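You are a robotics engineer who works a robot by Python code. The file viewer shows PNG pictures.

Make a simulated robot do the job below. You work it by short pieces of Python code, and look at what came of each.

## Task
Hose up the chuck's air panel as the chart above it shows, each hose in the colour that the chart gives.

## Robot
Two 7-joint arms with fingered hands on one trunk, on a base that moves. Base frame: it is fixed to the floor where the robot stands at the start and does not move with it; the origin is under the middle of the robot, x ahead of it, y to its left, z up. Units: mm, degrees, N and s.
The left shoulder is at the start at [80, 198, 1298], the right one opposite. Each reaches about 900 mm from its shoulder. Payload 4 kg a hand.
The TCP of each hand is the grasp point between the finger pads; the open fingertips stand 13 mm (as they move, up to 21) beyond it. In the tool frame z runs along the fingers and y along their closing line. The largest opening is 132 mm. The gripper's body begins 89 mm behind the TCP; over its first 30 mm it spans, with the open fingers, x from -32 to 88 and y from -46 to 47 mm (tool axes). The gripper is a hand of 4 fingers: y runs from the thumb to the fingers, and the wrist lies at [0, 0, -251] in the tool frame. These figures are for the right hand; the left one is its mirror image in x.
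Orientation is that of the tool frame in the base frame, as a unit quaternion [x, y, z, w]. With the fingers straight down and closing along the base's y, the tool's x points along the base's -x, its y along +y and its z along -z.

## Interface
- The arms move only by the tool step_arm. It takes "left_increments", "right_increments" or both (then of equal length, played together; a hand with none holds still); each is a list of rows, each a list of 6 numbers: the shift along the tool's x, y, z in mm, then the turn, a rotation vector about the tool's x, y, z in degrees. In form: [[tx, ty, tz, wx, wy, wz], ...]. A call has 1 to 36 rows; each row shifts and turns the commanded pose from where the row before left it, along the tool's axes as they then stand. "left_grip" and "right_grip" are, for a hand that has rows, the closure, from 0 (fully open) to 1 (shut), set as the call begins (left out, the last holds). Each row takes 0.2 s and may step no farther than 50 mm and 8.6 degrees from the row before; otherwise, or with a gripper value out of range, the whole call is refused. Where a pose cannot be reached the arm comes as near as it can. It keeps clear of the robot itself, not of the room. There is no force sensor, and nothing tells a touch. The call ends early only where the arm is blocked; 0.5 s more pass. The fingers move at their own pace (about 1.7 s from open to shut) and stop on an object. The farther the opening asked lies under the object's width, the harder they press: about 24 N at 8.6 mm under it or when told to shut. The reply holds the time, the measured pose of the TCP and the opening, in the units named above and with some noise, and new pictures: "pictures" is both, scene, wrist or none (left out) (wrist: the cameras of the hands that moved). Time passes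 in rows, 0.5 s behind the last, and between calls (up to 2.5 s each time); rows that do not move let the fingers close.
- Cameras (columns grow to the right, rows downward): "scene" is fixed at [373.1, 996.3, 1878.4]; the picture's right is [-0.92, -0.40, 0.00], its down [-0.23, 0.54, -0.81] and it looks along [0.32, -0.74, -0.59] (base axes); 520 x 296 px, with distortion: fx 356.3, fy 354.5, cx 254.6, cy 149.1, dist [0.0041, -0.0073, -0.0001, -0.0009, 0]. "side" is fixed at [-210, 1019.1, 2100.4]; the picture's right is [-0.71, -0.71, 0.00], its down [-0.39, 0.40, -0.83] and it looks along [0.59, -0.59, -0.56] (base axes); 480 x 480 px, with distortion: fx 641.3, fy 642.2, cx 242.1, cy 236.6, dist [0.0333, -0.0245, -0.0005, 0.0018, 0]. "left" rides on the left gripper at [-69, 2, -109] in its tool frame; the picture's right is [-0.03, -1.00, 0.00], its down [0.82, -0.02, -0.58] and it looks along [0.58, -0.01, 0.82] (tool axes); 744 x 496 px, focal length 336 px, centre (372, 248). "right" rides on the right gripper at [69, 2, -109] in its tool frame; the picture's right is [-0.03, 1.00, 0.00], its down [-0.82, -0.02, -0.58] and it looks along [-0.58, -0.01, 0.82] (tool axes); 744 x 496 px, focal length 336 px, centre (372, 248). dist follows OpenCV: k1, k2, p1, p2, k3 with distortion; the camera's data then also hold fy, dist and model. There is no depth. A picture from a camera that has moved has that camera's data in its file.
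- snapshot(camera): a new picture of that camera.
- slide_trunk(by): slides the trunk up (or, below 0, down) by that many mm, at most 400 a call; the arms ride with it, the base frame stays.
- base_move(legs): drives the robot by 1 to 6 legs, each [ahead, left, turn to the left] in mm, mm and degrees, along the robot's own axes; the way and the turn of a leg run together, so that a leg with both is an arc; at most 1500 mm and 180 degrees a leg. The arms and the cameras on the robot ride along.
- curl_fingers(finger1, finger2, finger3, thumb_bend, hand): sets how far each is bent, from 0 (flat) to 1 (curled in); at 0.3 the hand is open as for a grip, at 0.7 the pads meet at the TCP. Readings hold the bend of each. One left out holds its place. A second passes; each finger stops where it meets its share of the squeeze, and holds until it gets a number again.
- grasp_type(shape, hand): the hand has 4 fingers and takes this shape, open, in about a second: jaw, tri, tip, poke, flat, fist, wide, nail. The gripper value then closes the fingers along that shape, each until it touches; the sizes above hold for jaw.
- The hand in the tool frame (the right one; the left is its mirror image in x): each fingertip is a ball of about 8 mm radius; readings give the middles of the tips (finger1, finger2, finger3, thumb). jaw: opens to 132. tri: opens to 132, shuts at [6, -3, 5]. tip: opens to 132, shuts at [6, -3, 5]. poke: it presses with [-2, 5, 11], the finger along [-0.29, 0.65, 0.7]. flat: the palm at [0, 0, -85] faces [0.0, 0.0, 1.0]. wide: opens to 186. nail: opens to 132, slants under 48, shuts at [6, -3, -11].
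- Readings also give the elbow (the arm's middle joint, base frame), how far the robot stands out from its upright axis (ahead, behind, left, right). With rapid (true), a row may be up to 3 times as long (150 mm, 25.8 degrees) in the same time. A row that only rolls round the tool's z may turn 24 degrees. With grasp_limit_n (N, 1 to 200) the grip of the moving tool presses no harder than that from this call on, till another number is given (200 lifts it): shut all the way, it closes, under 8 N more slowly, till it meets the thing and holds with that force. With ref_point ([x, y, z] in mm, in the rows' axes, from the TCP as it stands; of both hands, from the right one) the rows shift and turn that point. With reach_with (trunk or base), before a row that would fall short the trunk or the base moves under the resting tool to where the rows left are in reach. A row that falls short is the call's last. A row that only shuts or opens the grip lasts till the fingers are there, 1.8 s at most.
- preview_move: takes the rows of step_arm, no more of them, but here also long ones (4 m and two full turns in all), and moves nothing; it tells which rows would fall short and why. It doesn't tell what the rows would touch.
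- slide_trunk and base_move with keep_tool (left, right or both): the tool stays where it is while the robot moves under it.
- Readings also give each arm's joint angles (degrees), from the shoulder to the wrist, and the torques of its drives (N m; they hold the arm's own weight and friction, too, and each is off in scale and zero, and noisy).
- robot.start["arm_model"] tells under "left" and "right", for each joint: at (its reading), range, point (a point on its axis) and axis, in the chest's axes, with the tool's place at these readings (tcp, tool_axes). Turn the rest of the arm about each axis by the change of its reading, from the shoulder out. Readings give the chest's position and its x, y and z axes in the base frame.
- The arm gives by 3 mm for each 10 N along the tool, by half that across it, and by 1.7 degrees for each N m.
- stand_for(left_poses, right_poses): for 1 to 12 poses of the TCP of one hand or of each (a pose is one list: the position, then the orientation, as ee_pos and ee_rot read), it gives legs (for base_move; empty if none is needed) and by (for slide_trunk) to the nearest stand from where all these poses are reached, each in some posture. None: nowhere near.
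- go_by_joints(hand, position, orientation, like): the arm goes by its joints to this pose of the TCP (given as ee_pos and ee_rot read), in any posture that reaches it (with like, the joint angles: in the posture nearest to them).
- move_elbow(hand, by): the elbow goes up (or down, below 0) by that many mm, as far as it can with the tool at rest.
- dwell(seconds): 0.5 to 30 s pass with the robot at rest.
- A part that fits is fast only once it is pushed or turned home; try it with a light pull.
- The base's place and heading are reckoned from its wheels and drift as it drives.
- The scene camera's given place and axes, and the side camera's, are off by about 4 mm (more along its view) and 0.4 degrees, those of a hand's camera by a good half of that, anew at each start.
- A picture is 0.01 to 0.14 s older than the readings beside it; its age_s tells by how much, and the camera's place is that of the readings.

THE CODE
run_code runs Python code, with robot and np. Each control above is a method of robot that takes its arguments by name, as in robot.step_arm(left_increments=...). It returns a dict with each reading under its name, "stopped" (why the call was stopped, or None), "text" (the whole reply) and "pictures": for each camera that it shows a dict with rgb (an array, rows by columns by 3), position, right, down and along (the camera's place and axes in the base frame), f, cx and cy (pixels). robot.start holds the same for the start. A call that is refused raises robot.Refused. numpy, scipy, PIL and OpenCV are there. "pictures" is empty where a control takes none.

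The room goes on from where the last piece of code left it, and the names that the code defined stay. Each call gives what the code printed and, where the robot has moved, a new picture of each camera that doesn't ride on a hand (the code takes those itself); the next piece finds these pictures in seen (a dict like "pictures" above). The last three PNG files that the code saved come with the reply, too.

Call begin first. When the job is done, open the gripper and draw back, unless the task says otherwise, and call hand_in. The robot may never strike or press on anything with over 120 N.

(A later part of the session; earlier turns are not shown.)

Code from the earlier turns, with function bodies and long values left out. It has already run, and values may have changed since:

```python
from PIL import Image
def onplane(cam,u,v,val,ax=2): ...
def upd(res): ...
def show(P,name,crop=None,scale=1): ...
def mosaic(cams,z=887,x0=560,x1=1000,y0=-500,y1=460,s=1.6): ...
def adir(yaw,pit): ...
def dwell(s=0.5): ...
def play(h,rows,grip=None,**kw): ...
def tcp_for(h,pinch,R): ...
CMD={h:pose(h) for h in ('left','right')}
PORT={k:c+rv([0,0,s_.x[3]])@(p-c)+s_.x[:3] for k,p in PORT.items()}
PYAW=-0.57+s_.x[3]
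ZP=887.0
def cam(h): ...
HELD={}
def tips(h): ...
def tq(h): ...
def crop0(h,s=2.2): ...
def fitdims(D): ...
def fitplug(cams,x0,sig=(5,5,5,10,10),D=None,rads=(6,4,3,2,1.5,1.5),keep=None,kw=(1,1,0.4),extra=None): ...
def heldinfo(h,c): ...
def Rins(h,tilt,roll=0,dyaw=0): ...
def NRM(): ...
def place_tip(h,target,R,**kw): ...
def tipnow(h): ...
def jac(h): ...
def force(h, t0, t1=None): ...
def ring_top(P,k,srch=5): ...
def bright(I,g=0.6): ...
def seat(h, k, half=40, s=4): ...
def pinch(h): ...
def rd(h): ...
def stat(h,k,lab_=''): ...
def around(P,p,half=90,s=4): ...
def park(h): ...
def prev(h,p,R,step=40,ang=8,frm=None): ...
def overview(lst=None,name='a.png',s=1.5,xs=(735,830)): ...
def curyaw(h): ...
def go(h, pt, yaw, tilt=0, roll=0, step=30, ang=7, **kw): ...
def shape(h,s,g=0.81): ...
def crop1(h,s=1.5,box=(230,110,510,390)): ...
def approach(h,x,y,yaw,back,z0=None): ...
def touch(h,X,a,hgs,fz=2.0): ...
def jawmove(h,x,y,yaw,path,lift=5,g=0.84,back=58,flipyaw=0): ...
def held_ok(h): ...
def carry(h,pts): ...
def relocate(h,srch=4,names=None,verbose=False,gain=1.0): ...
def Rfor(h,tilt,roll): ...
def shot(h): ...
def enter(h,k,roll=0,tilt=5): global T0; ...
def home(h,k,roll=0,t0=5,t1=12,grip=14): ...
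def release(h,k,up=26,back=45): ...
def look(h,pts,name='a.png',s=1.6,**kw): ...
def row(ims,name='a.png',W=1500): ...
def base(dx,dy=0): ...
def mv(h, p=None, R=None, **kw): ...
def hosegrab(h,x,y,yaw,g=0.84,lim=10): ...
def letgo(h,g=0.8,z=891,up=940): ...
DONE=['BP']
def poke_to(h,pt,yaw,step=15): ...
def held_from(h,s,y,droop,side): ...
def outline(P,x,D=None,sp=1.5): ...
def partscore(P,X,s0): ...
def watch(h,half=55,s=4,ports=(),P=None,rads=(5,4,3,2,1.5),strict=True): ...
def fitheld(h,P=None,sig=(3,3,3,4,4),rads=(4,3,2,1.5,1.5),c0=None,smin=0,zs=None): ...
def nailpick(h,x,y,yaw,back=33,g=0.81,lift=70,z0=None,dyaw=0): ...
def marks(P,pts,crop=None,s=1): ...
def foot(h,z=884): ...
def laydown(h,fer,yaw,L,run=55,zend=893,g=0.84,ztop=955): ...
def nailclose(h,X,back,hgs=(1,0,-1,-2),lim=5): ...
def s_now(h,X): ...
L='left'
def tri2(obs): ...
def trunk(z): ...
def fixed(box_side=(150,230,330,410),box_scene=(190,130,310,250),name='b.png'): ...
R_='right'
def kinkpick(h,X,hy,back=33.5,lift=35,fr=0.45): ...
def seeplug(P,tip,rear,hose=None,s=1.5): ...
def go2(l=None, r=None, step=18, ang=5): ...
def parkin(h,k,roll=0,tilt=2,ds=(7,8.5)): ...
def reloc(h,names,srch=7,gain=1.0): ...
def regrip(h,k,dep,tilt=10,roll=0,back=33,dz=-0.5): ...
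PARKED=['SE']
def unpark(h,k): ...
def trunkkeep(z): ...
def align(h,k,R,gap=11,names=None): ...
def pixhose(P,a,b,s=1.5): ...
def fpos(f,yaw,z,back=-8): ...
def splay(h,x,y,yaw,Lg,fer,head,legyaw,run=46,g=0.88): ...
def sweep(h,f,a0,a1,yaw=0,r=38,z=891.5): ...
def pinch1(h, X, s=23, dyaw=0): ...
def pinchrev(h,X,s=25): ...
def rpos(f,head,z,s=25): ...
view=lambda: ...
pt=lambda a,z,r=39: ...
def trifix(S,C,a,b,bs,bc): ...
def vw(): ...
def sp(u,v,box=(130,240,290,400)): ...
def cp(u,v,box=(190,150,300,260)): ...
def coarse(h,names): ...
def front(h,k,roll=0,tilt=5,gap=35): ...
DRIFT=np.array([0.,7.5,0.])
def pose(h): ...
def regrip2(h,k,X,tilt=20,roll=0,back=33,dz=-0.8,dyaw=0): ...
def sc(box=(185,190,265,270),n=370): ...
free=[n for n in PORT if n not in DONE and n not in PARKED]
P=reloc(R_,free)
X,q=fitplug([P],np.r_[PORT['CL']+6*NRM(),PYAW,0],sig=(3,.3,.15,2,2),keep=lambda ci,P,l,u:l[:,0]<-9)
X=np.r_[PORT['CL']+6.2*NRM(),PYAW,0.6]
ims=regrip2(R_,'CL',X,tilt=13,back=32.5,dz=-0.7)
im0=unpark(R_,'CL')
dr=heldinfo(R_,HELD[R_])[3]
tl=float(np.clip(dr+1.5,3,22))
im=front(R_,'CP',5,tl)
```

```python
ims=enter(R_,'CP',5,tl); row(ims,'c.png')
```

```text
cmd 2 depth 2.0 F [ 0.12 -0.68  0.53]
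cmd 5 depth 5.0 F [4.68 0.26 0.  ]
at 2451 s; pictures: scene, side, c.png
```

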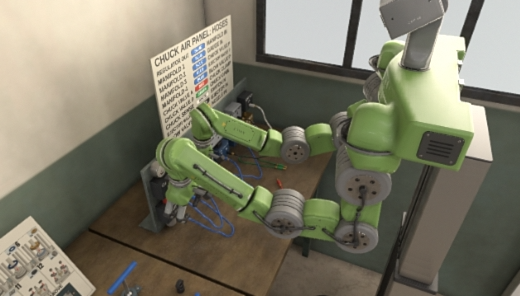

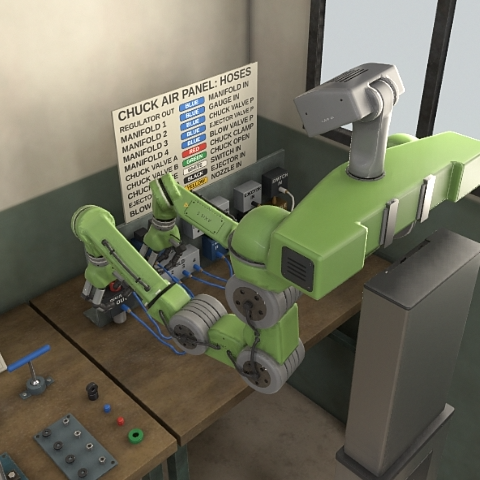

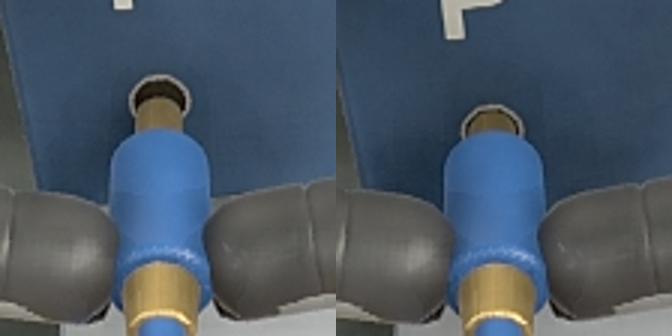

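```python
ims=home(R_,'CP',5,tl,9); row(ims,'c.png')
```

```text
push ['7:5.2/5N', '9:7.0/5N', '11:8.2/7N', '13:9.8/9N', '15:10.5/12N', '17:12.5/10N', '19:14.8/12N', '21:15.1/16N']
pull ['15:14.4/4N', '11:13.6/-4N', '9:12.2/-10N', '13.5:13.0/-1N']
at 2458 s; pictures: scene, side, c.png
```

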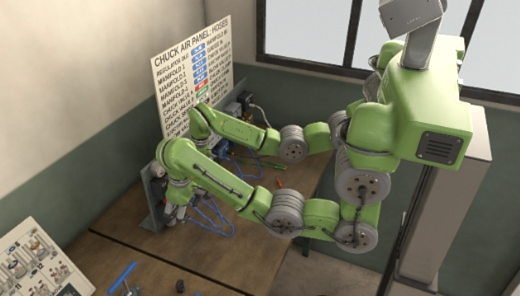

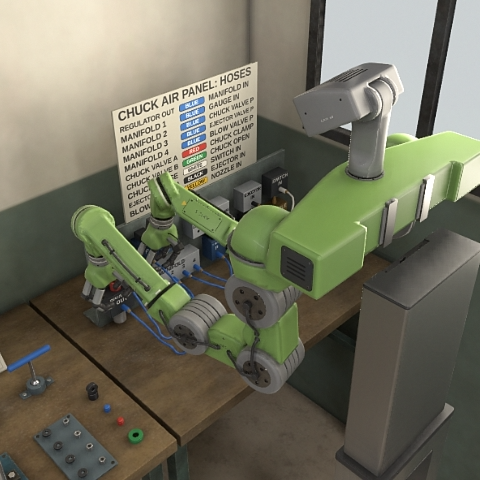

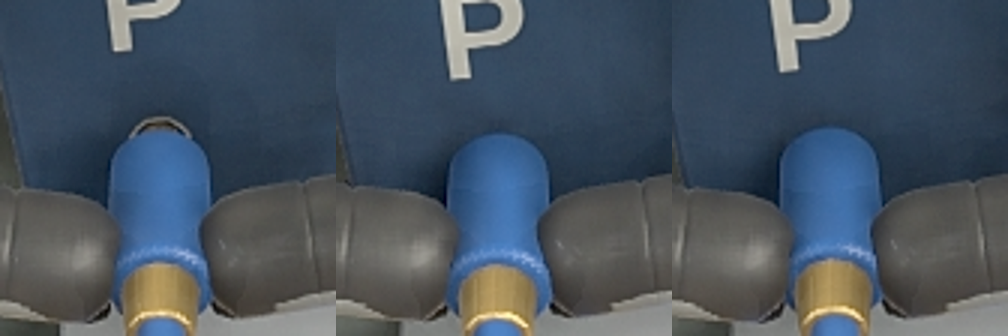

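```python
P,im=release(R_,'CP'); row([im,Image.fromarray(P['rgb'])],'b.png')
go(R_,[885,170,1135],0,6,0,step=20)
base(-115,-150); print(pinch(L),pinch(R_))
c1=look(R_,[(735,-100,1090,0),(700,-110,1010,0)],name=None); c2=look(L,[(730,170,1080,0),(695,110,1010,0)],name=None)
mosaic(c1+c2,s=1.8,x0=560,x1=990,y0=-320,y1=400).save('a.png')
```

```text
CP seated depth 13.2 q 0.79 ports 2
base [194.7, 10.7, 0.3] chest [197.2, 10.9, 1407.6]
[ 752.55  247.44 1135.44] [ 769.16   17.54 1136.41]
left at [ 675.7  113.4 1015.5] err [-1.3  3.4  0.5] [ 0.11  0.11 -0.  ] w 131.2 q [-13. -12.  62.  66. 111. 158.  34.]
at 2473 s; pictures: scene, side, b.png, a.png
```

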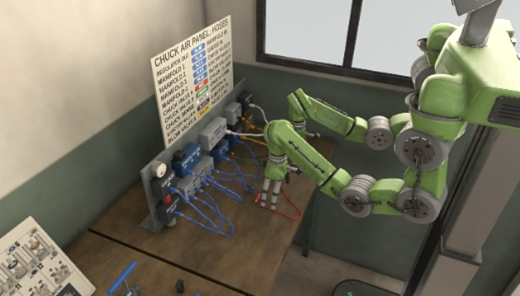

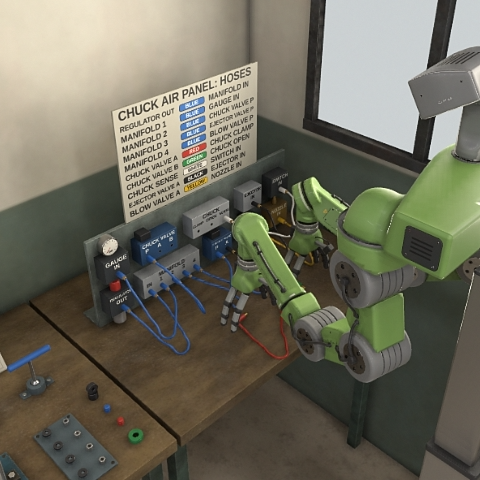

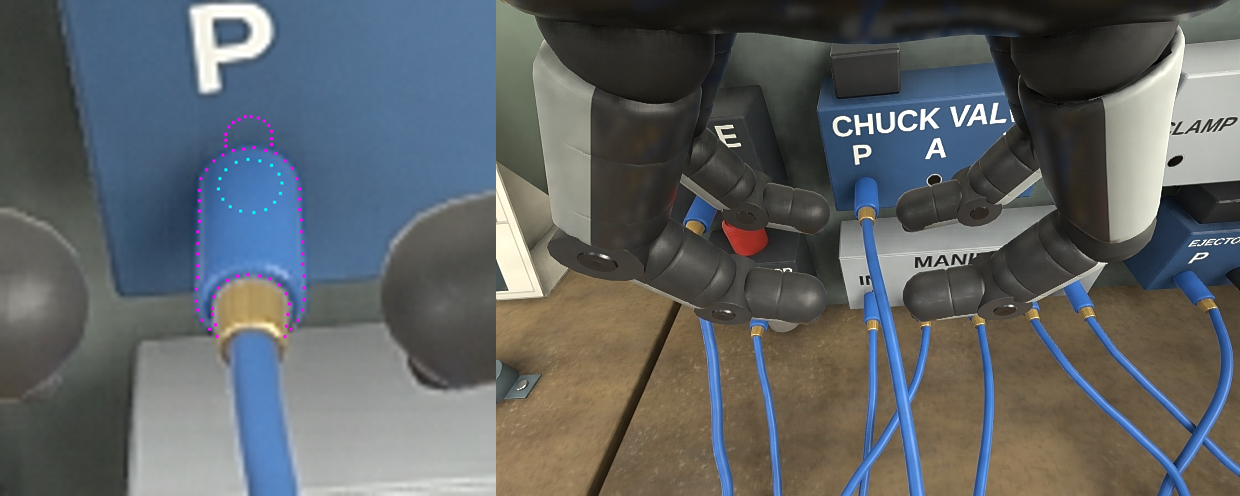

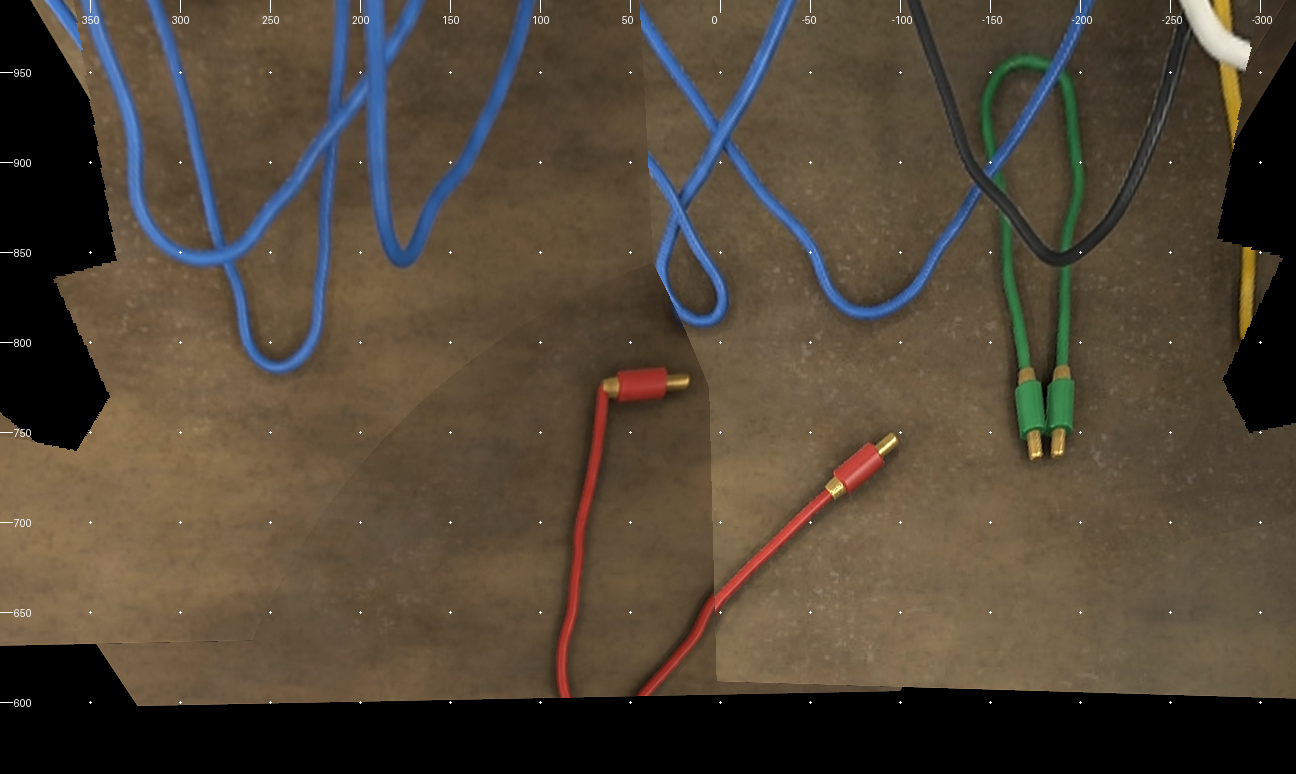

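```python
PB=c2[-1]; X1,q=fitplug([PB],[779,17,ZP,-87,0],sig=(4,4,0.2,6,0.5)); f1=X1[:3]-47.5*adir(X1[3],0); print(X1,q,f1)
shape(R_,'nail',0.81); go(R_,[690,-170,1010],-10)
upd(robot.grasp_type(shape='poke',hand=L))
go(L,[740,50,975],0)
ims=sweep(L,f1,X1[3]-26,-62,yaw=0); row(ims,'b.png')
go(L,[730,70,975],0); shape(L,'nail',0.76); go(L,[745,65,965],-20); P=cam(L); show(P,'c.png',scale=1.5)
```

```text
[778.65  18.5  887.   -84.94   0.01] 0.867702464515513 [774.46  65.82 887.  ]
at 2493 s; pictures: scene, side, b.png, c.png
```

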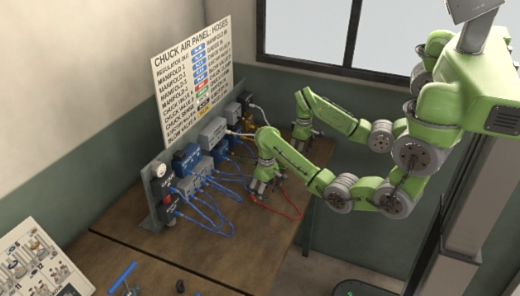

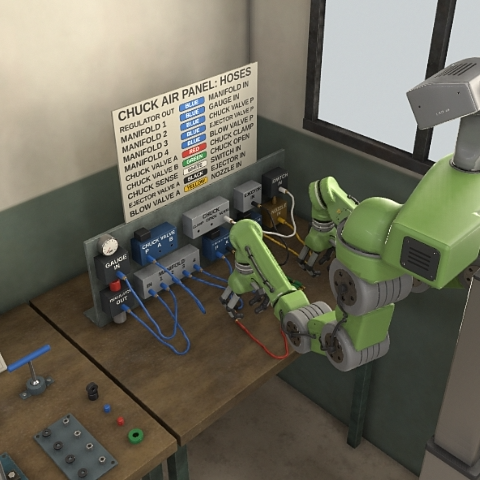

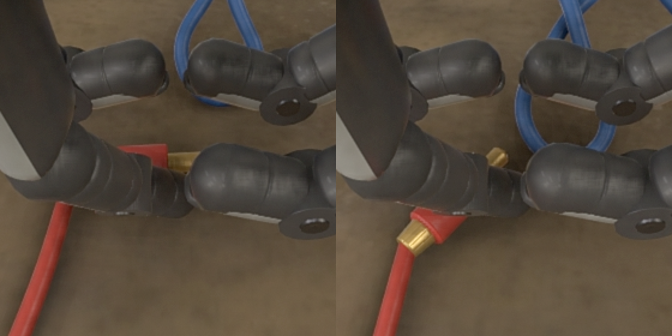

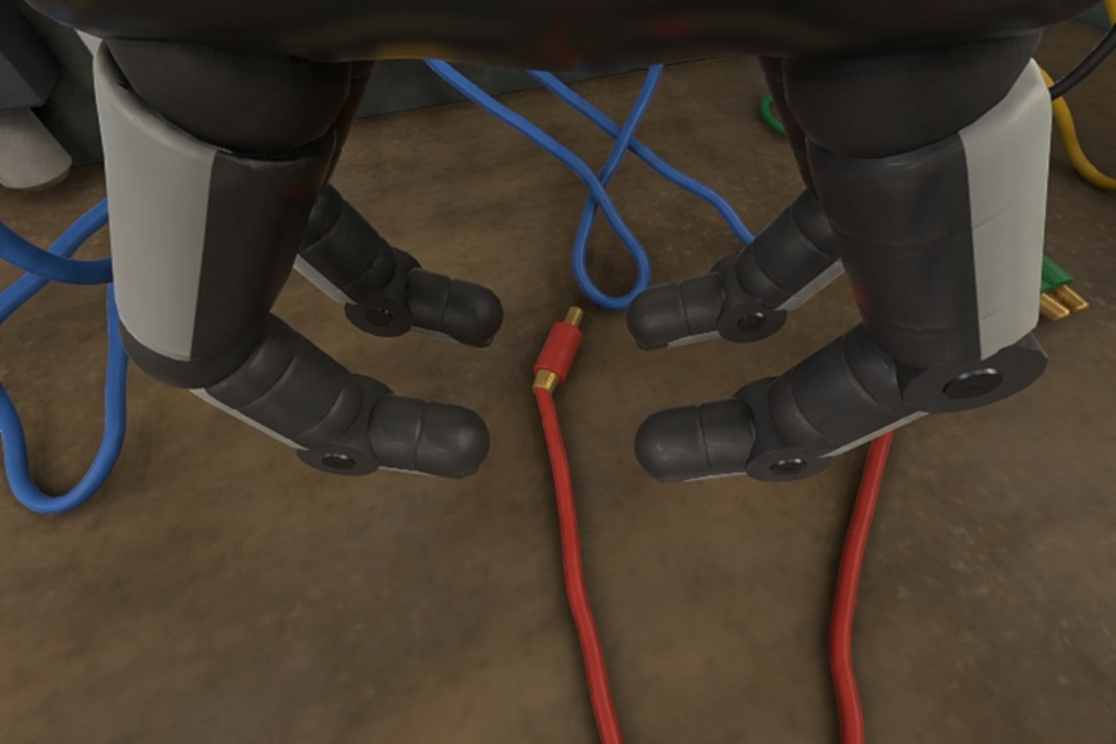

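```python
X1,h1=seeplug(P,(578,307),(541,390),(568,510))
go(L,[725,115,985],-10,0,-10)
ims=nailpick(R_,749,-96,-50,back=34,lift=22,z0=75,dyaw=3); row(ims,'b.png'); p=pinch(R_); print(p)
carry(R_,[(p[0]-2,p[1]-2,917,-42,0,15)])
go(L,[765,58,955],-25); P=cam(L); show(P,'c.png',scale=1.5)
```

```text
plug [811.92  35.55 887.   -37.88   0.04] q 0.85 hose -6.885269791475324
plug [745.9  -96.81 887.   -50.03   0.01] q 0.85
plug [746.15 -96.48 886.99 -50.     0.04] q 0.82
down at -1 [np.float64(0.7), np.float64(-0.0), np.float64(-3.7)]
held q 0.88 s 33.7 y 0.1 z -10.1 droop -0.6 side 1.0
held q 0.87 s 33.7 y 0.1 z -10.1 droop -0.6 side 1.0
[  7.9  12.9 -12.4 -10.2]
[724.29 -70.43 908.  ]
at 2506 s; pictures: scene, side, b.png, c.png
```

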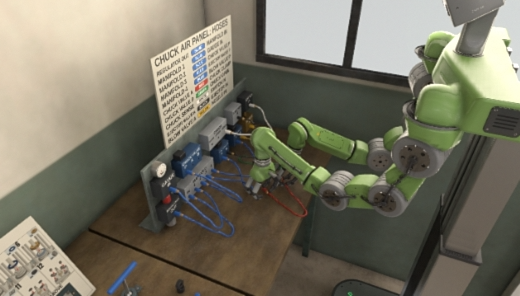

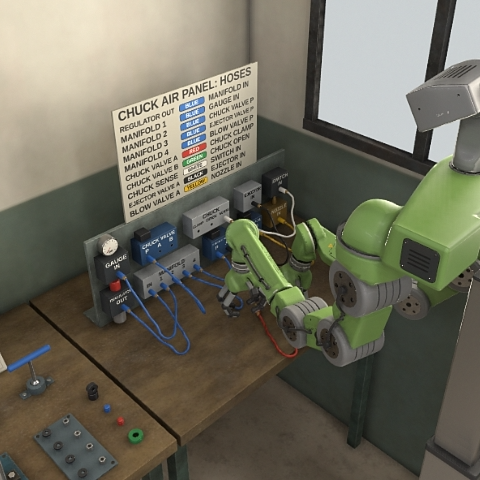

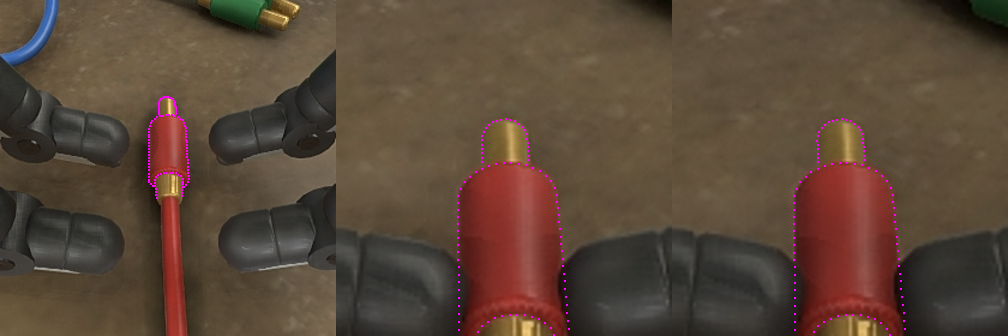

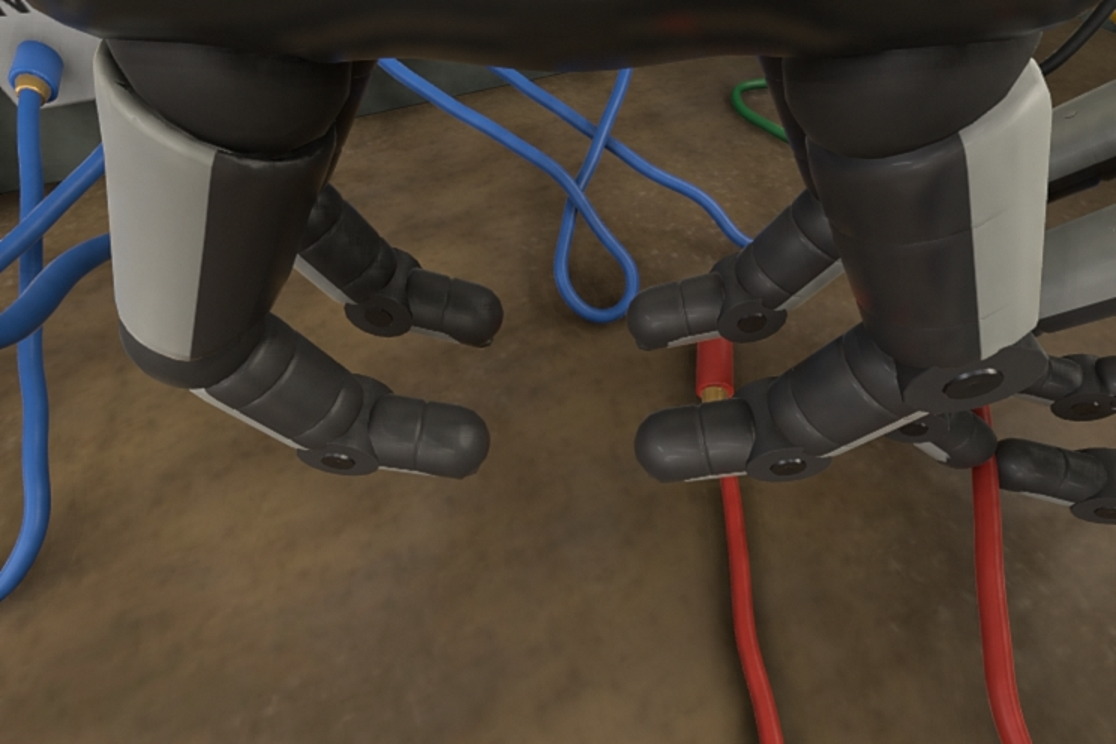

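```python
a=onplane(P,713/1.5,402/1.5,886); b=onplane(P,735/1.5,520/1.5,884); c=onplane(P,748/1.5,630/1.5,884); print(a,b,c)
hy=np.degrees(np.arctan2(*(a-c)[1::-1])); print(hy)
e=a-72*adir(hy,0); n=adir(hy+90,0)
go(L,[*(e+30*n)[:2],955],hy); go(L,[*(e+6*n)[:2],950],hy,step=10); P=cam(L); show(P,'c.png',scale=1.5); print(e)
```

```text
[756.01  -1.97 886.  ] [714.06  16.78 884.  ] [684.4   33.08 884.  ]
-26.07723427897271
[691.34  29.68 886.  ]
at 2511 s; pictures: scene, side, c.png
```

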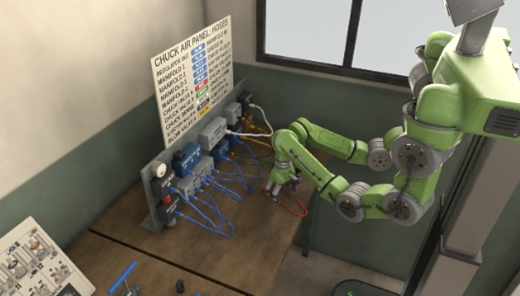

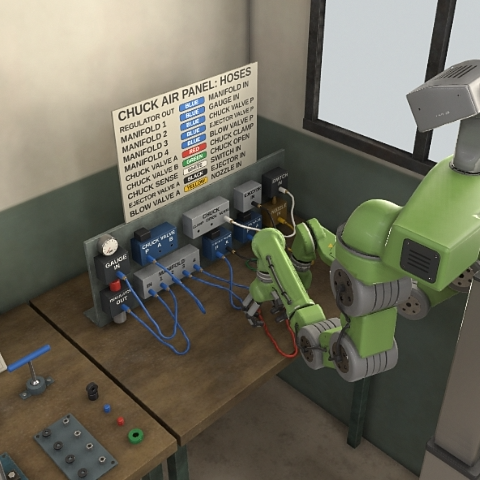

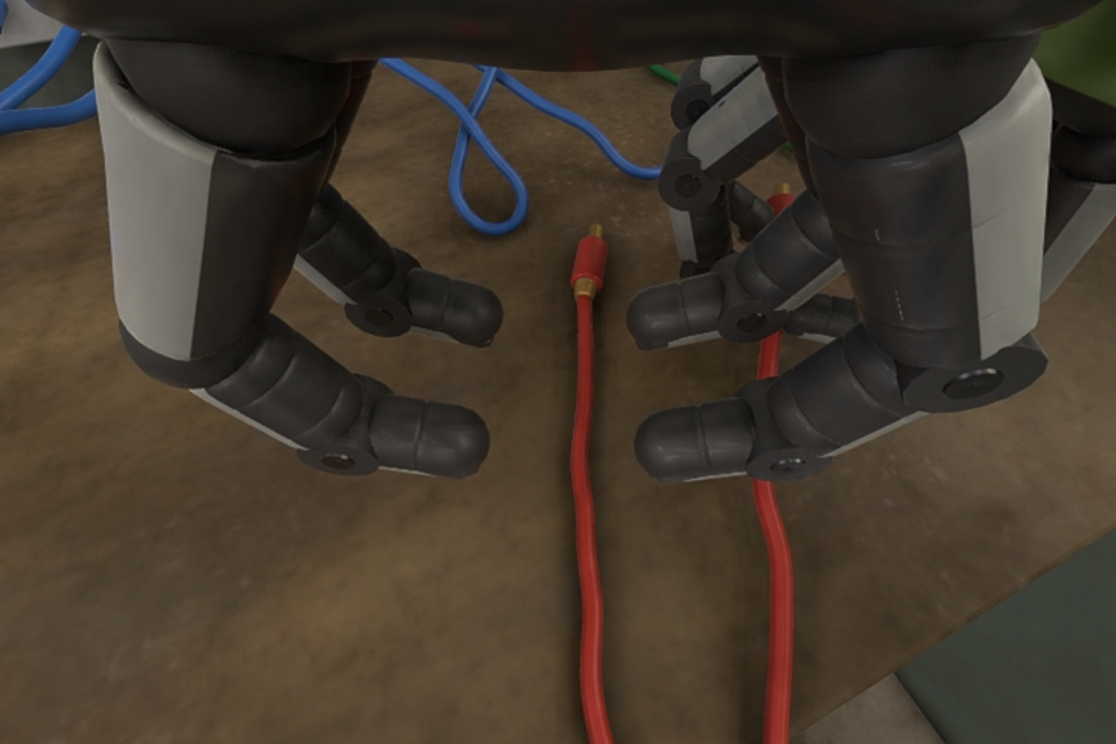

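```python
p0=e+5*n; go(L,[*p0[:2],893],hy,step=12); t0=tq(L)
for hg in (2.5,1.5,0.5):
    go(L,[*p0[:2],ZP+hg],hy); F=force(L,t0); print(hg,F)
    if F[2]<-2.5: hg+=0.7; break
ims=[crop1(L,0.8,(130,60,600,495))]
p1=p0+38*n; go(L,[*p1[:2],ZP+hg],hy+12,step=6,ang=3); ims.append(crop1(L,0.8,(130,60,600,495)))
p2=p1+40*adir(hy+12,0); go(L,[*p2[:2],ZP+hg],hy+12,step=6); ims.append(crop1(L,0.8,(130,60,600,495)))
row(ims,'b.png'); P=cam(L); show(P,'c.png',scale=1.5); held_ok(R_); print(p2)
```

```text
2.5 [ 0.28 -0.16 -0.47]
1.5 [ 0.23 -0.1  -0.25]
0.5 [ 0.56  0.33 -1.84]
[749.04  58.58 886.  ]
at 2520 s; pictures: scene, side, b.png, c.png
```

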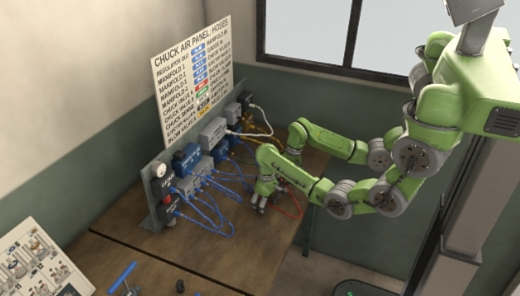

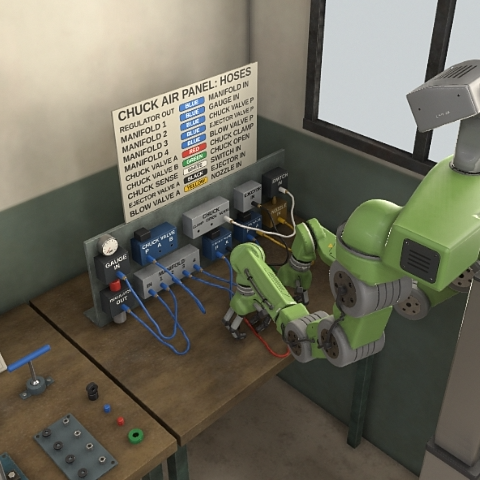

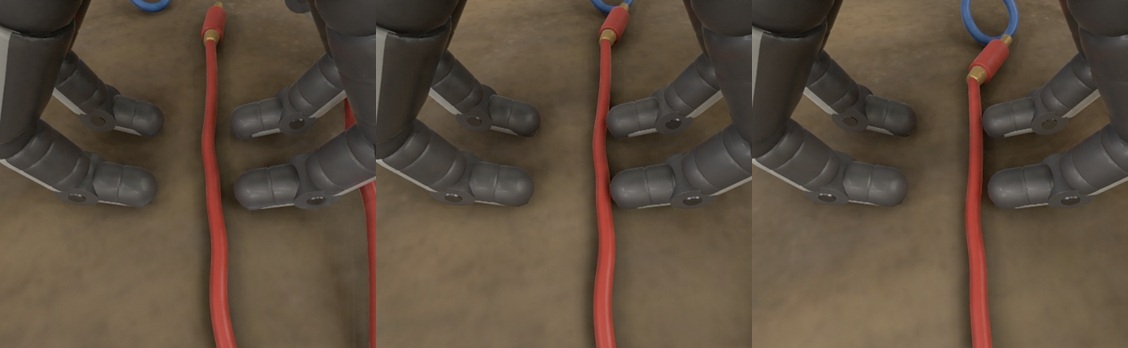

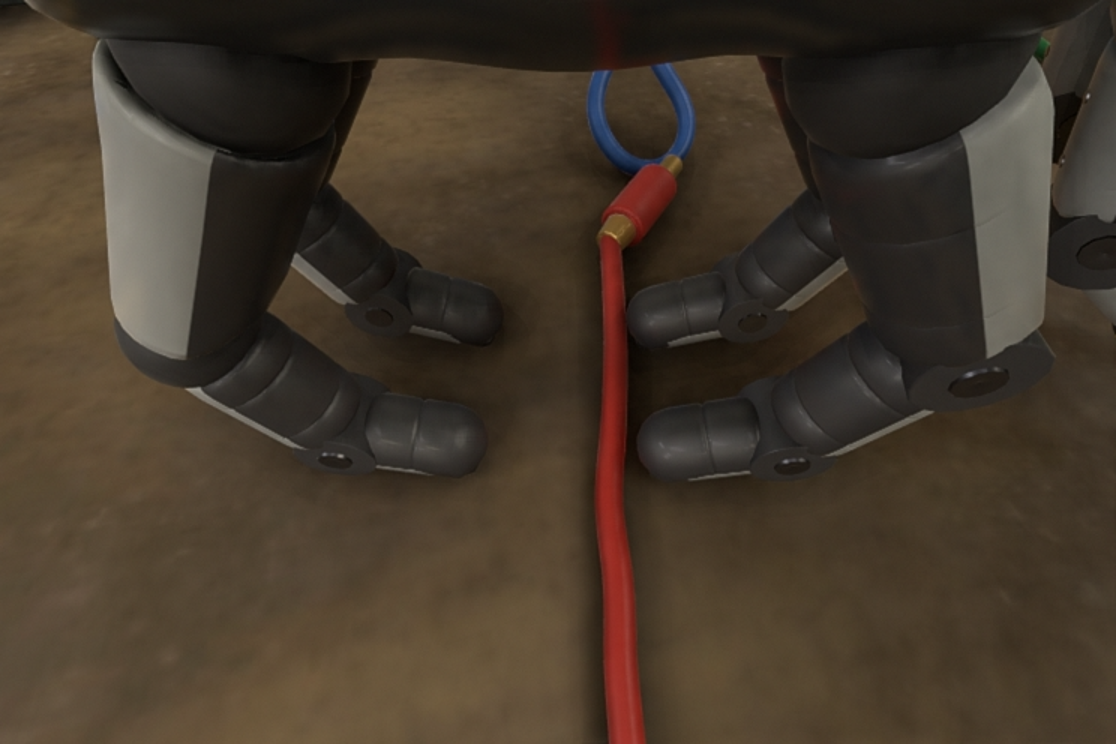

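```python
X1,h1=seeplug(P,(678,158),(610,240),(612,430)); f1=X1[:3]-47.5*adir(X1[3],0); yw=curyaw(L); ax=adir(yw,0); nn=adir(yw+90,0)
print(f1,(f1-pinch(L))@ax,(f1-pinch(L))@nn)
d=(f1-pinch(L))@ax+13; p3=pinch(L)+d*ax-2*nn
go(L,[*p3[:2],ZP+1.0],yw-3,step=4); P=cam(L); show(P,'c.png',scale=1.5)
```

```text
plug [809.25   6.61 887.   -44.34   0.08] q 0.82 hose -15.214396533280011
[775.28  39.81 887.  ] 29.829045319093428 -11.966630075166437
at 2523 s; pictures: scene, side, c.png
```

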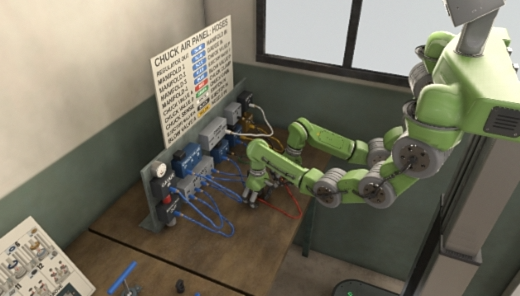

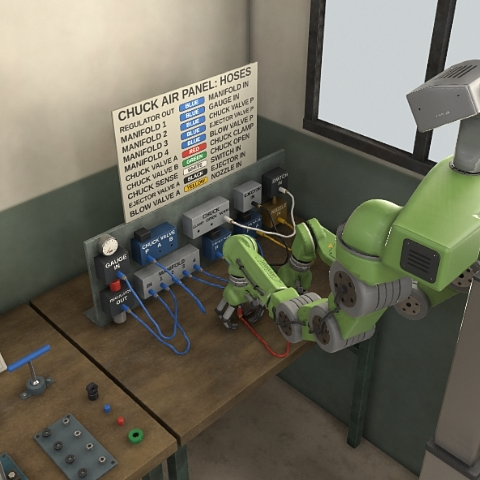

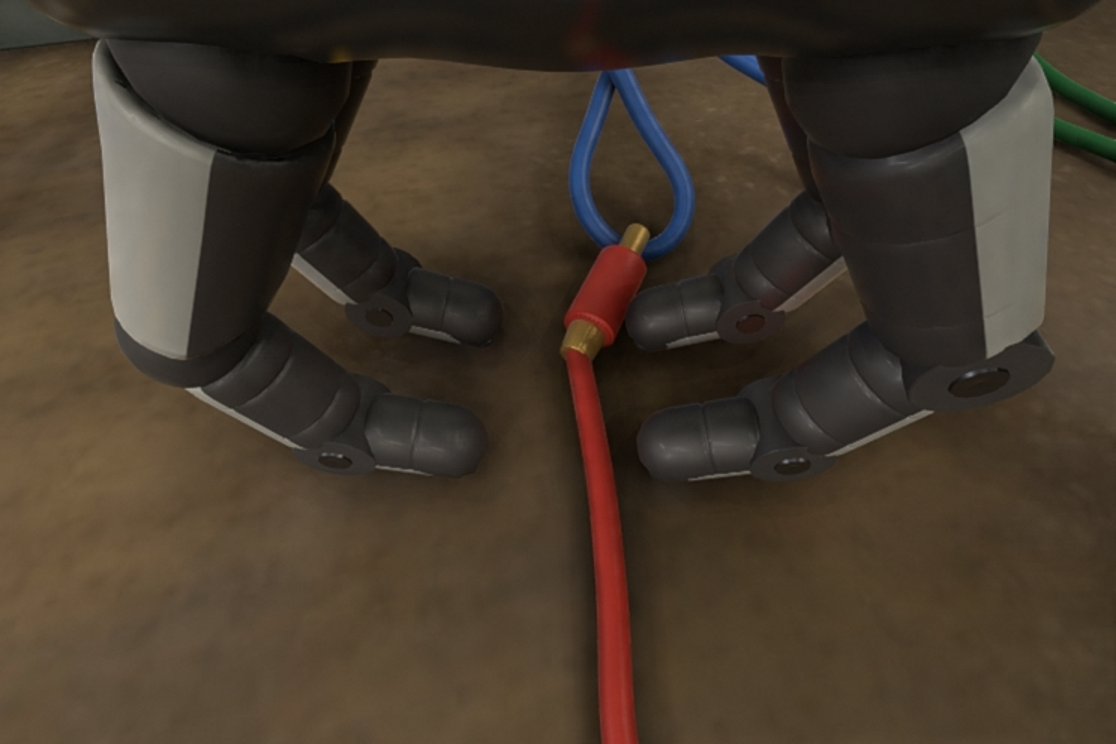

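```python
X1,h1=seeplug(P,(641,226),(576,355),(603,520)); f1=X1[:3]-47.5*adir(X1[3],0); yw=curyaw(L); ax=adir(yw,0); nn=adir(yw+90,0)
print((f1-pinch(L))@ax,(f1-pinch(L))@nn)
p3=pinch(L)+((f1-pinch(L))@ax+13.5)*ax-2*nn
go(L,[*p3[:2],ZP+0.5],yw-5,step=3); t0=tq(L)
for hg in (-0.5,-1.5):
    R=CMD[L][1]; mv(L,tcp_for(L,[*p3[:2],ZP+hg],R),R); F=force(L,t0); print(hg,F)
    if F[2]<-2.5: break
ims=[crop1(L,1.2)]; play(L,[[0]*6],grip=1.0,grasp_limit_n=5); dwell(2.0); HELD[L]=held_from(L,33.5,0,1,0); ims.append(crop1(L,1.2)); row(ims,'b.png')
mv(L,CMD[L][0]+[0,0,16],step=8); ims.append(watch(L,56,3,rads=(8,6,4,3,2,1.5))); mv(L,CMD[L][0]+[0,0,19],step=12); ims.append(watch(L,56,3)); print(tips(L)[:,1]); row(ims,'b.png')
```

```text
plug [817.18  15.43 887.02 -39.45   0.08] q 0.66 hose -10.493863595665083
-9.35771572600548 -3.025903482483485
-0.5 [ 0.25  0.57 -1.47]
-1.5 [ 0.31 -0.16 -5.14]
held q 1.00 s 30.2 y 0.1 z -11.9 droop -10.9 side 10.6
held q 0.79 s 30.7 y -0.3 z -11.4 droop -11.6 side 8.8
[  7.5  14.7 -11.9 -11.6]
at 2529 s; pictures: scene, side, b.png
```

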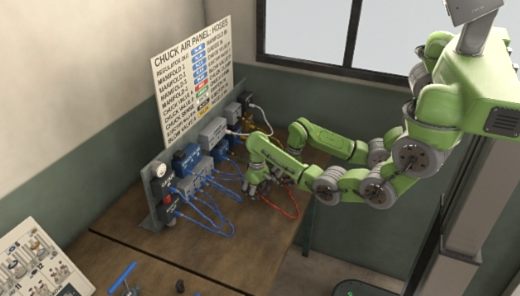

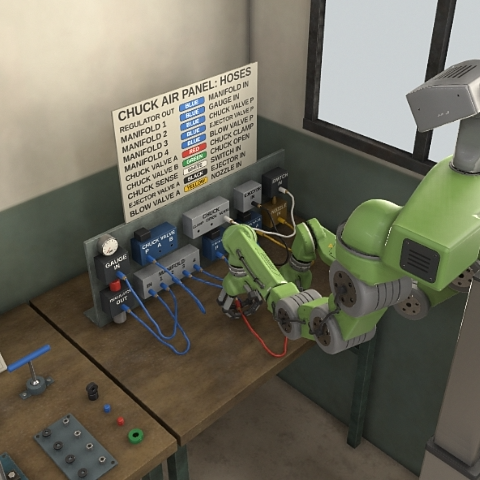

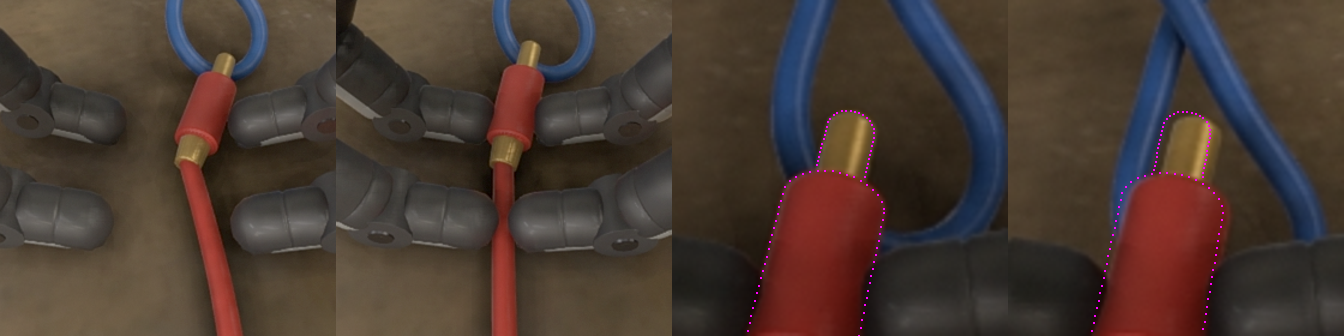

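```python
yw=curyaw(L); p4=np.array([768.,62,0])
go2(l=(768,62,910,yw+3),r=(708,-66,917,-42,0,15)); go(L,[768,62,892],yw+3,step=6); go(L,[768,62,ZP+0.5],yw+3,step=3)
play(L,[[0]*6],grip=0.81,grasp_limit_n=20); P=cam(L); show(P,'c.png',scale=1.5)
```

```text
at 2533 s; pictures: scene, side, c.png
```

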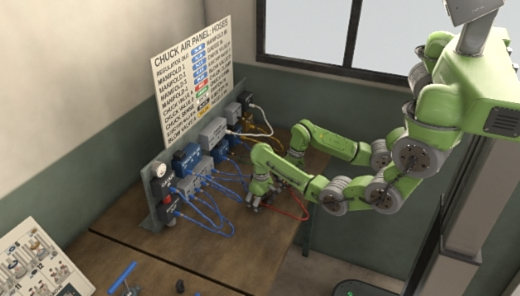

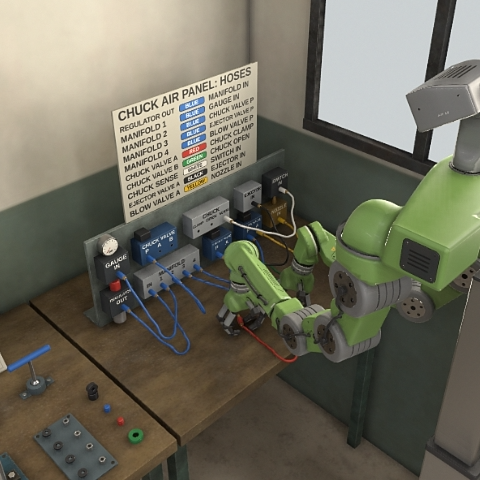

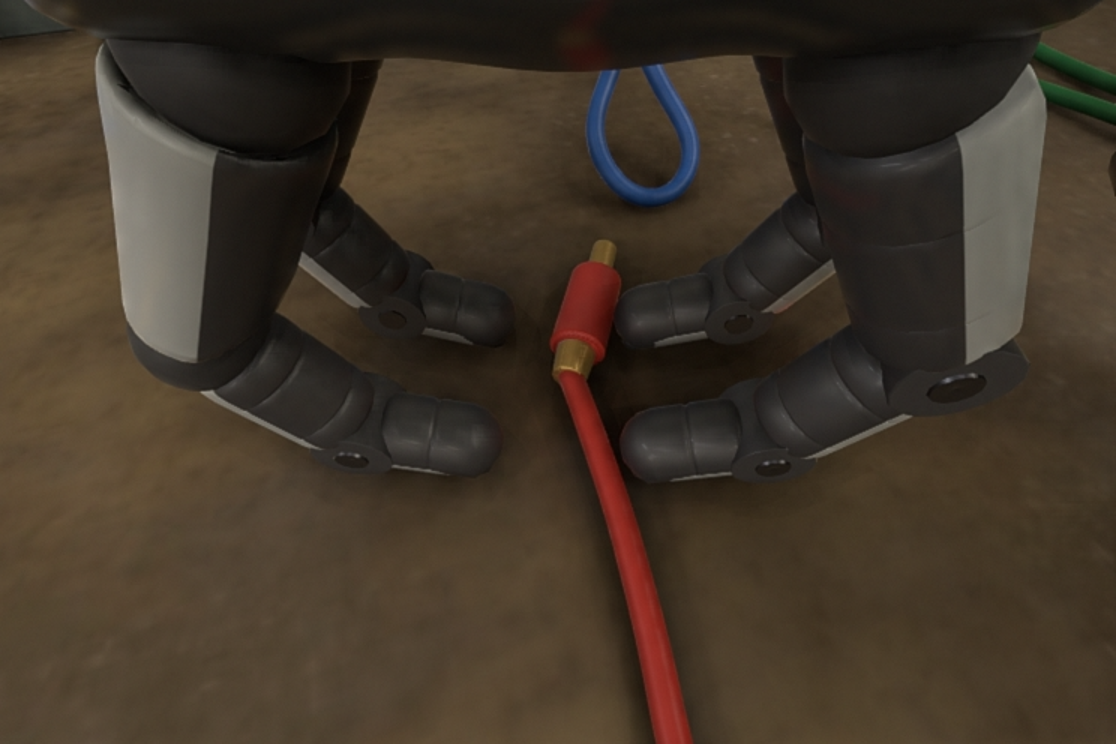

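```python
yw=curyaw(L); ax=adir(yw,0); nn=adir(yw+90,0); p3=pinch(L)-2.5*ax-1.5*nn
go(L,[*p3[:2],ZP+0.5],yw,step=3); t0=tq(L)
for hg in (-0.5,-1.5):
    R=CMD[L][1]; mv(L,tcp_for(L,[*p3[:2],ZP+hg],R),R); F=force(L,t0); print(hg,F)
    if F[2]<-2.5: break
ims=[crop1(L,1.2)]; play(L,[[0]*6],grip=1.0,grasp_limit_n=5); dwell(2.0); HELD[L]=held_from(L,33,0,1,6); ims.append(crop1(L,1.2)); row(ims,'b.png')
mv(L,CMD[L][0]+[0,0,16],step=8); ims.append(watch(L,56,3,rads=(8,6,4,3,2,1.5))); mv(L,CMD[L][0]+[0,0,19],step=12); ims.append(watch(L,56,3)); print(tips(L)[:,1]); row(ims,'b.png')
```

```text
-0.5 [ 0.21  0.32 -1.18]
-1.5 [ 0.31  0.37 -3.88]
held q 0.99 s 31.0 y -0.2 z -10.0 droop 0.1 side 9.4
held q 0.98 s 31.0 y -0.2 z -10.1 droop 0.8 side 9.4
[  8.7  12.6 -12.8  -9.6]
at 2543 s; pictures: scene, side, b.png
```

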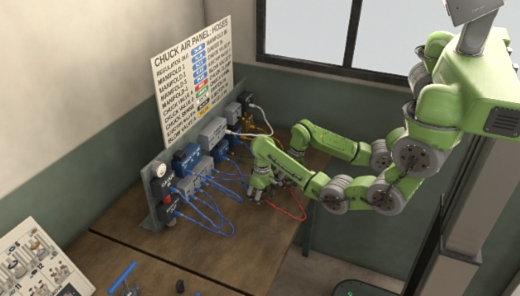

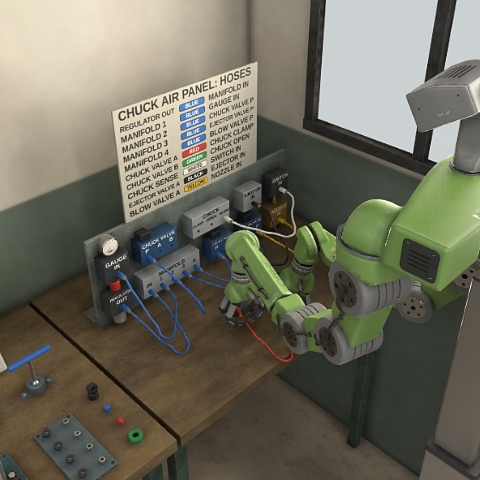

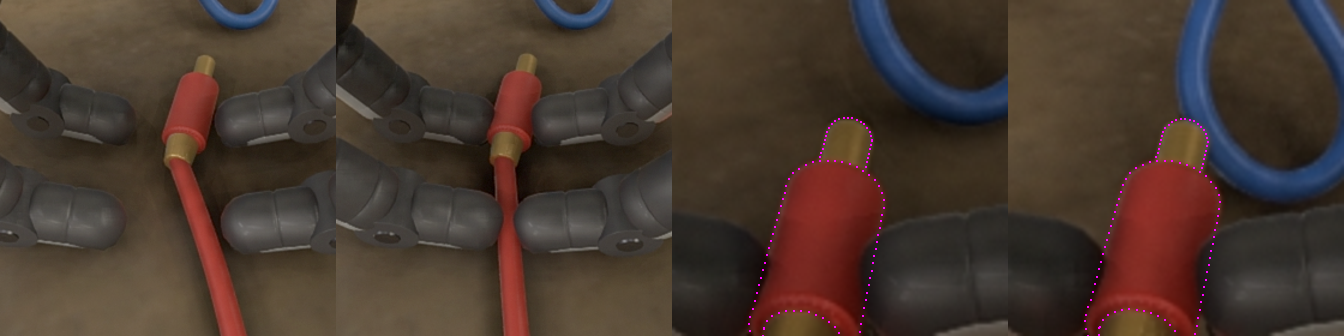

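```python
go2(l=(750,70,980,-8,0,-3),r=(712,-80,975,-25,0,12)); held_ok(L); held_ok(R_)
go2(l=(750,85,1060,5,0,0),r=(725,-90,1060,-8,0,10)); held_ok(L); held_ok(R_)
go2(l=(765,90,1110,8,3,0),r=(750,-95,1120,0,3,10)); held_ok(L); held_ok(R_)
base(112,40); held_ok(L); held_ok(R_); print(pinch(L),pinch(R_))
ims=[watch(L,56,3),watch(R_,56,3)]; row(ims,'c.png')
S,C=fixed(box_side=(110,170,330,390),box_scene=(180,100,320,240))
```

```text
base [305.3, 55.8, 0.2] chest [309.3, 52.5, 1404.5]
[ 874.31  130.86 1109.9 ] [ 859.2   -54.58 1119.53]
held q 1.00 s 32.0 y 1.1 z -10.2 droop -1.4 side 6.5
held q 0.90 s 32.5 y -0.1 z -9.3 droop 4.1 side 1.5
at 2552 s; pictures: scene, side, c.png, b.png
```

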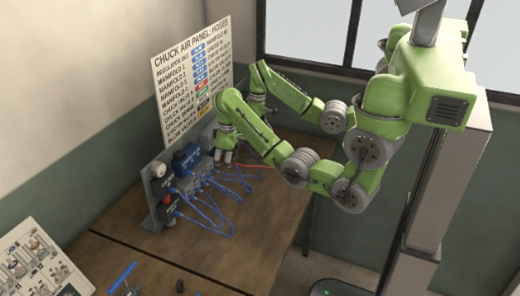

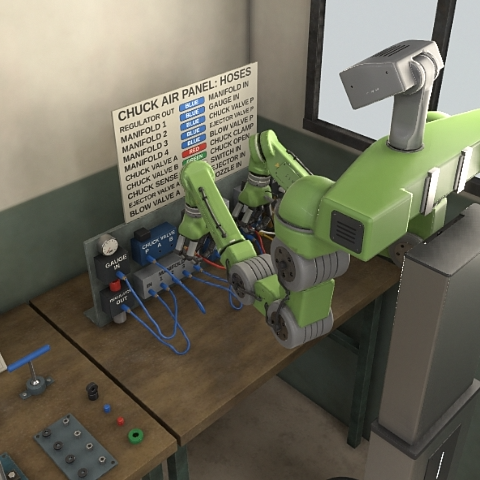

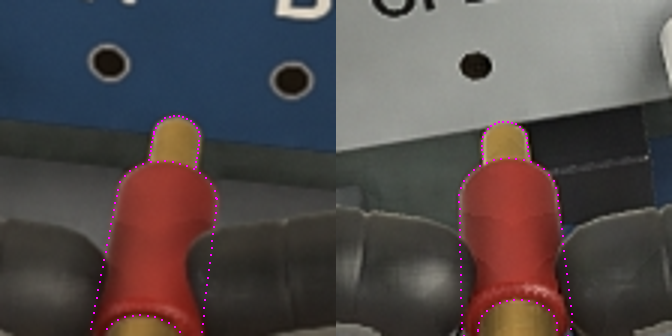

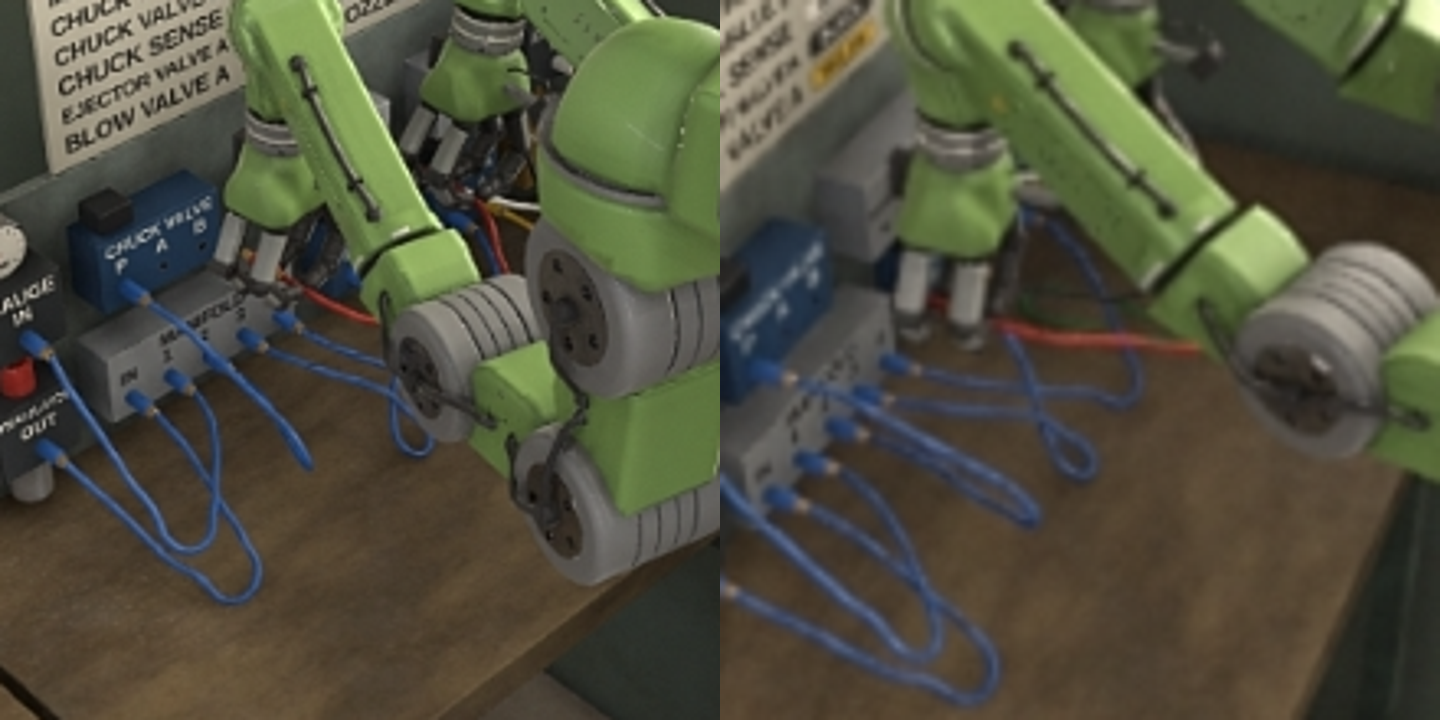

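```python
go2(l=(897,148,1085,6,2,18),r=(865,-70,1120,0,3,14)); held_ok(L); held_ok(R_)
watch(L); dr=heldinfo(L,HELD[L])[3]; tl=float(np.clip(dr+2,1,22))
im=front(L,'CA',18,tl)
row([im,crop1(L,1.2)],'c.png'); print(tl, CMD[L][0]-pose(L)[0])
```

```text
held q 0.98 s 32.4 y 1.1 z -9.6 droop -2.4 side 6.8
coarse (2, 0)
ports 2 shift [-0.14 -0.94 -0.55]
held q 0.98 s 32.4 y 1.1 z -9.5 droop -2.6 side 6.9
align CA [([-0.1, -0.3, 0.1], 2), ([-0.1, -0.2, -0.3], 2), ([0.5, 0.3, -0.4], 2)]
held q 0.99 s 32.4 y 1.1 z -9.7 droop -2.4 side 6.9
tip moved in hand [-0.05  0.01 -0.03]
1.0 [-2.27 -0.73 -0.73]
at 2557 s; pictures: scene, side, c.png
```

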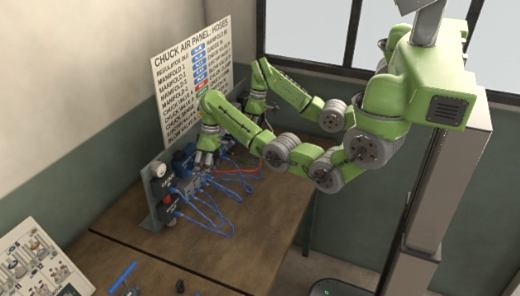

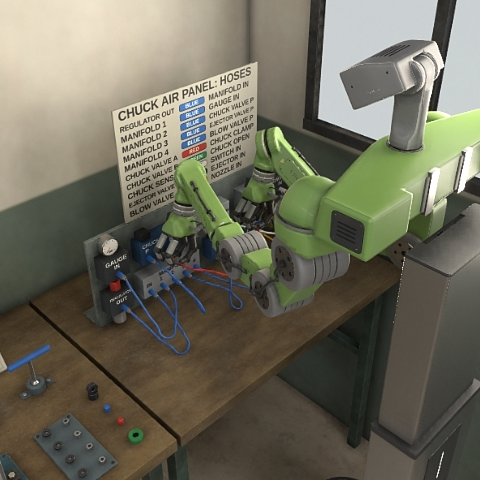

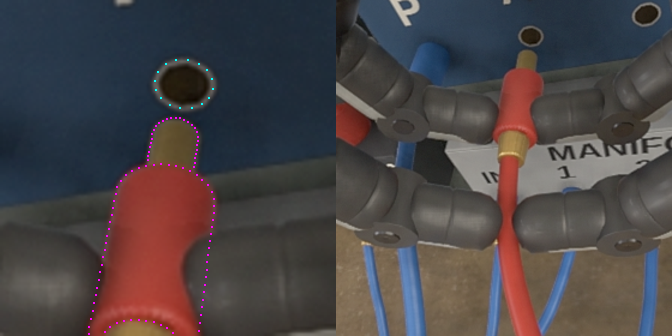

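```python
DRIFT[0]=-0.3; tl=0.5
ims=enter(L,'CA',18,tl); row(ims,'c.png')
```

```text
cmd 2 depth -0.5 F [-0.73  0.2   1.01]
cmd 5 depth 3.7 F [ 1.87 -0.06  0.63]
at 2560 s; pictures: scene, side, c.png
```

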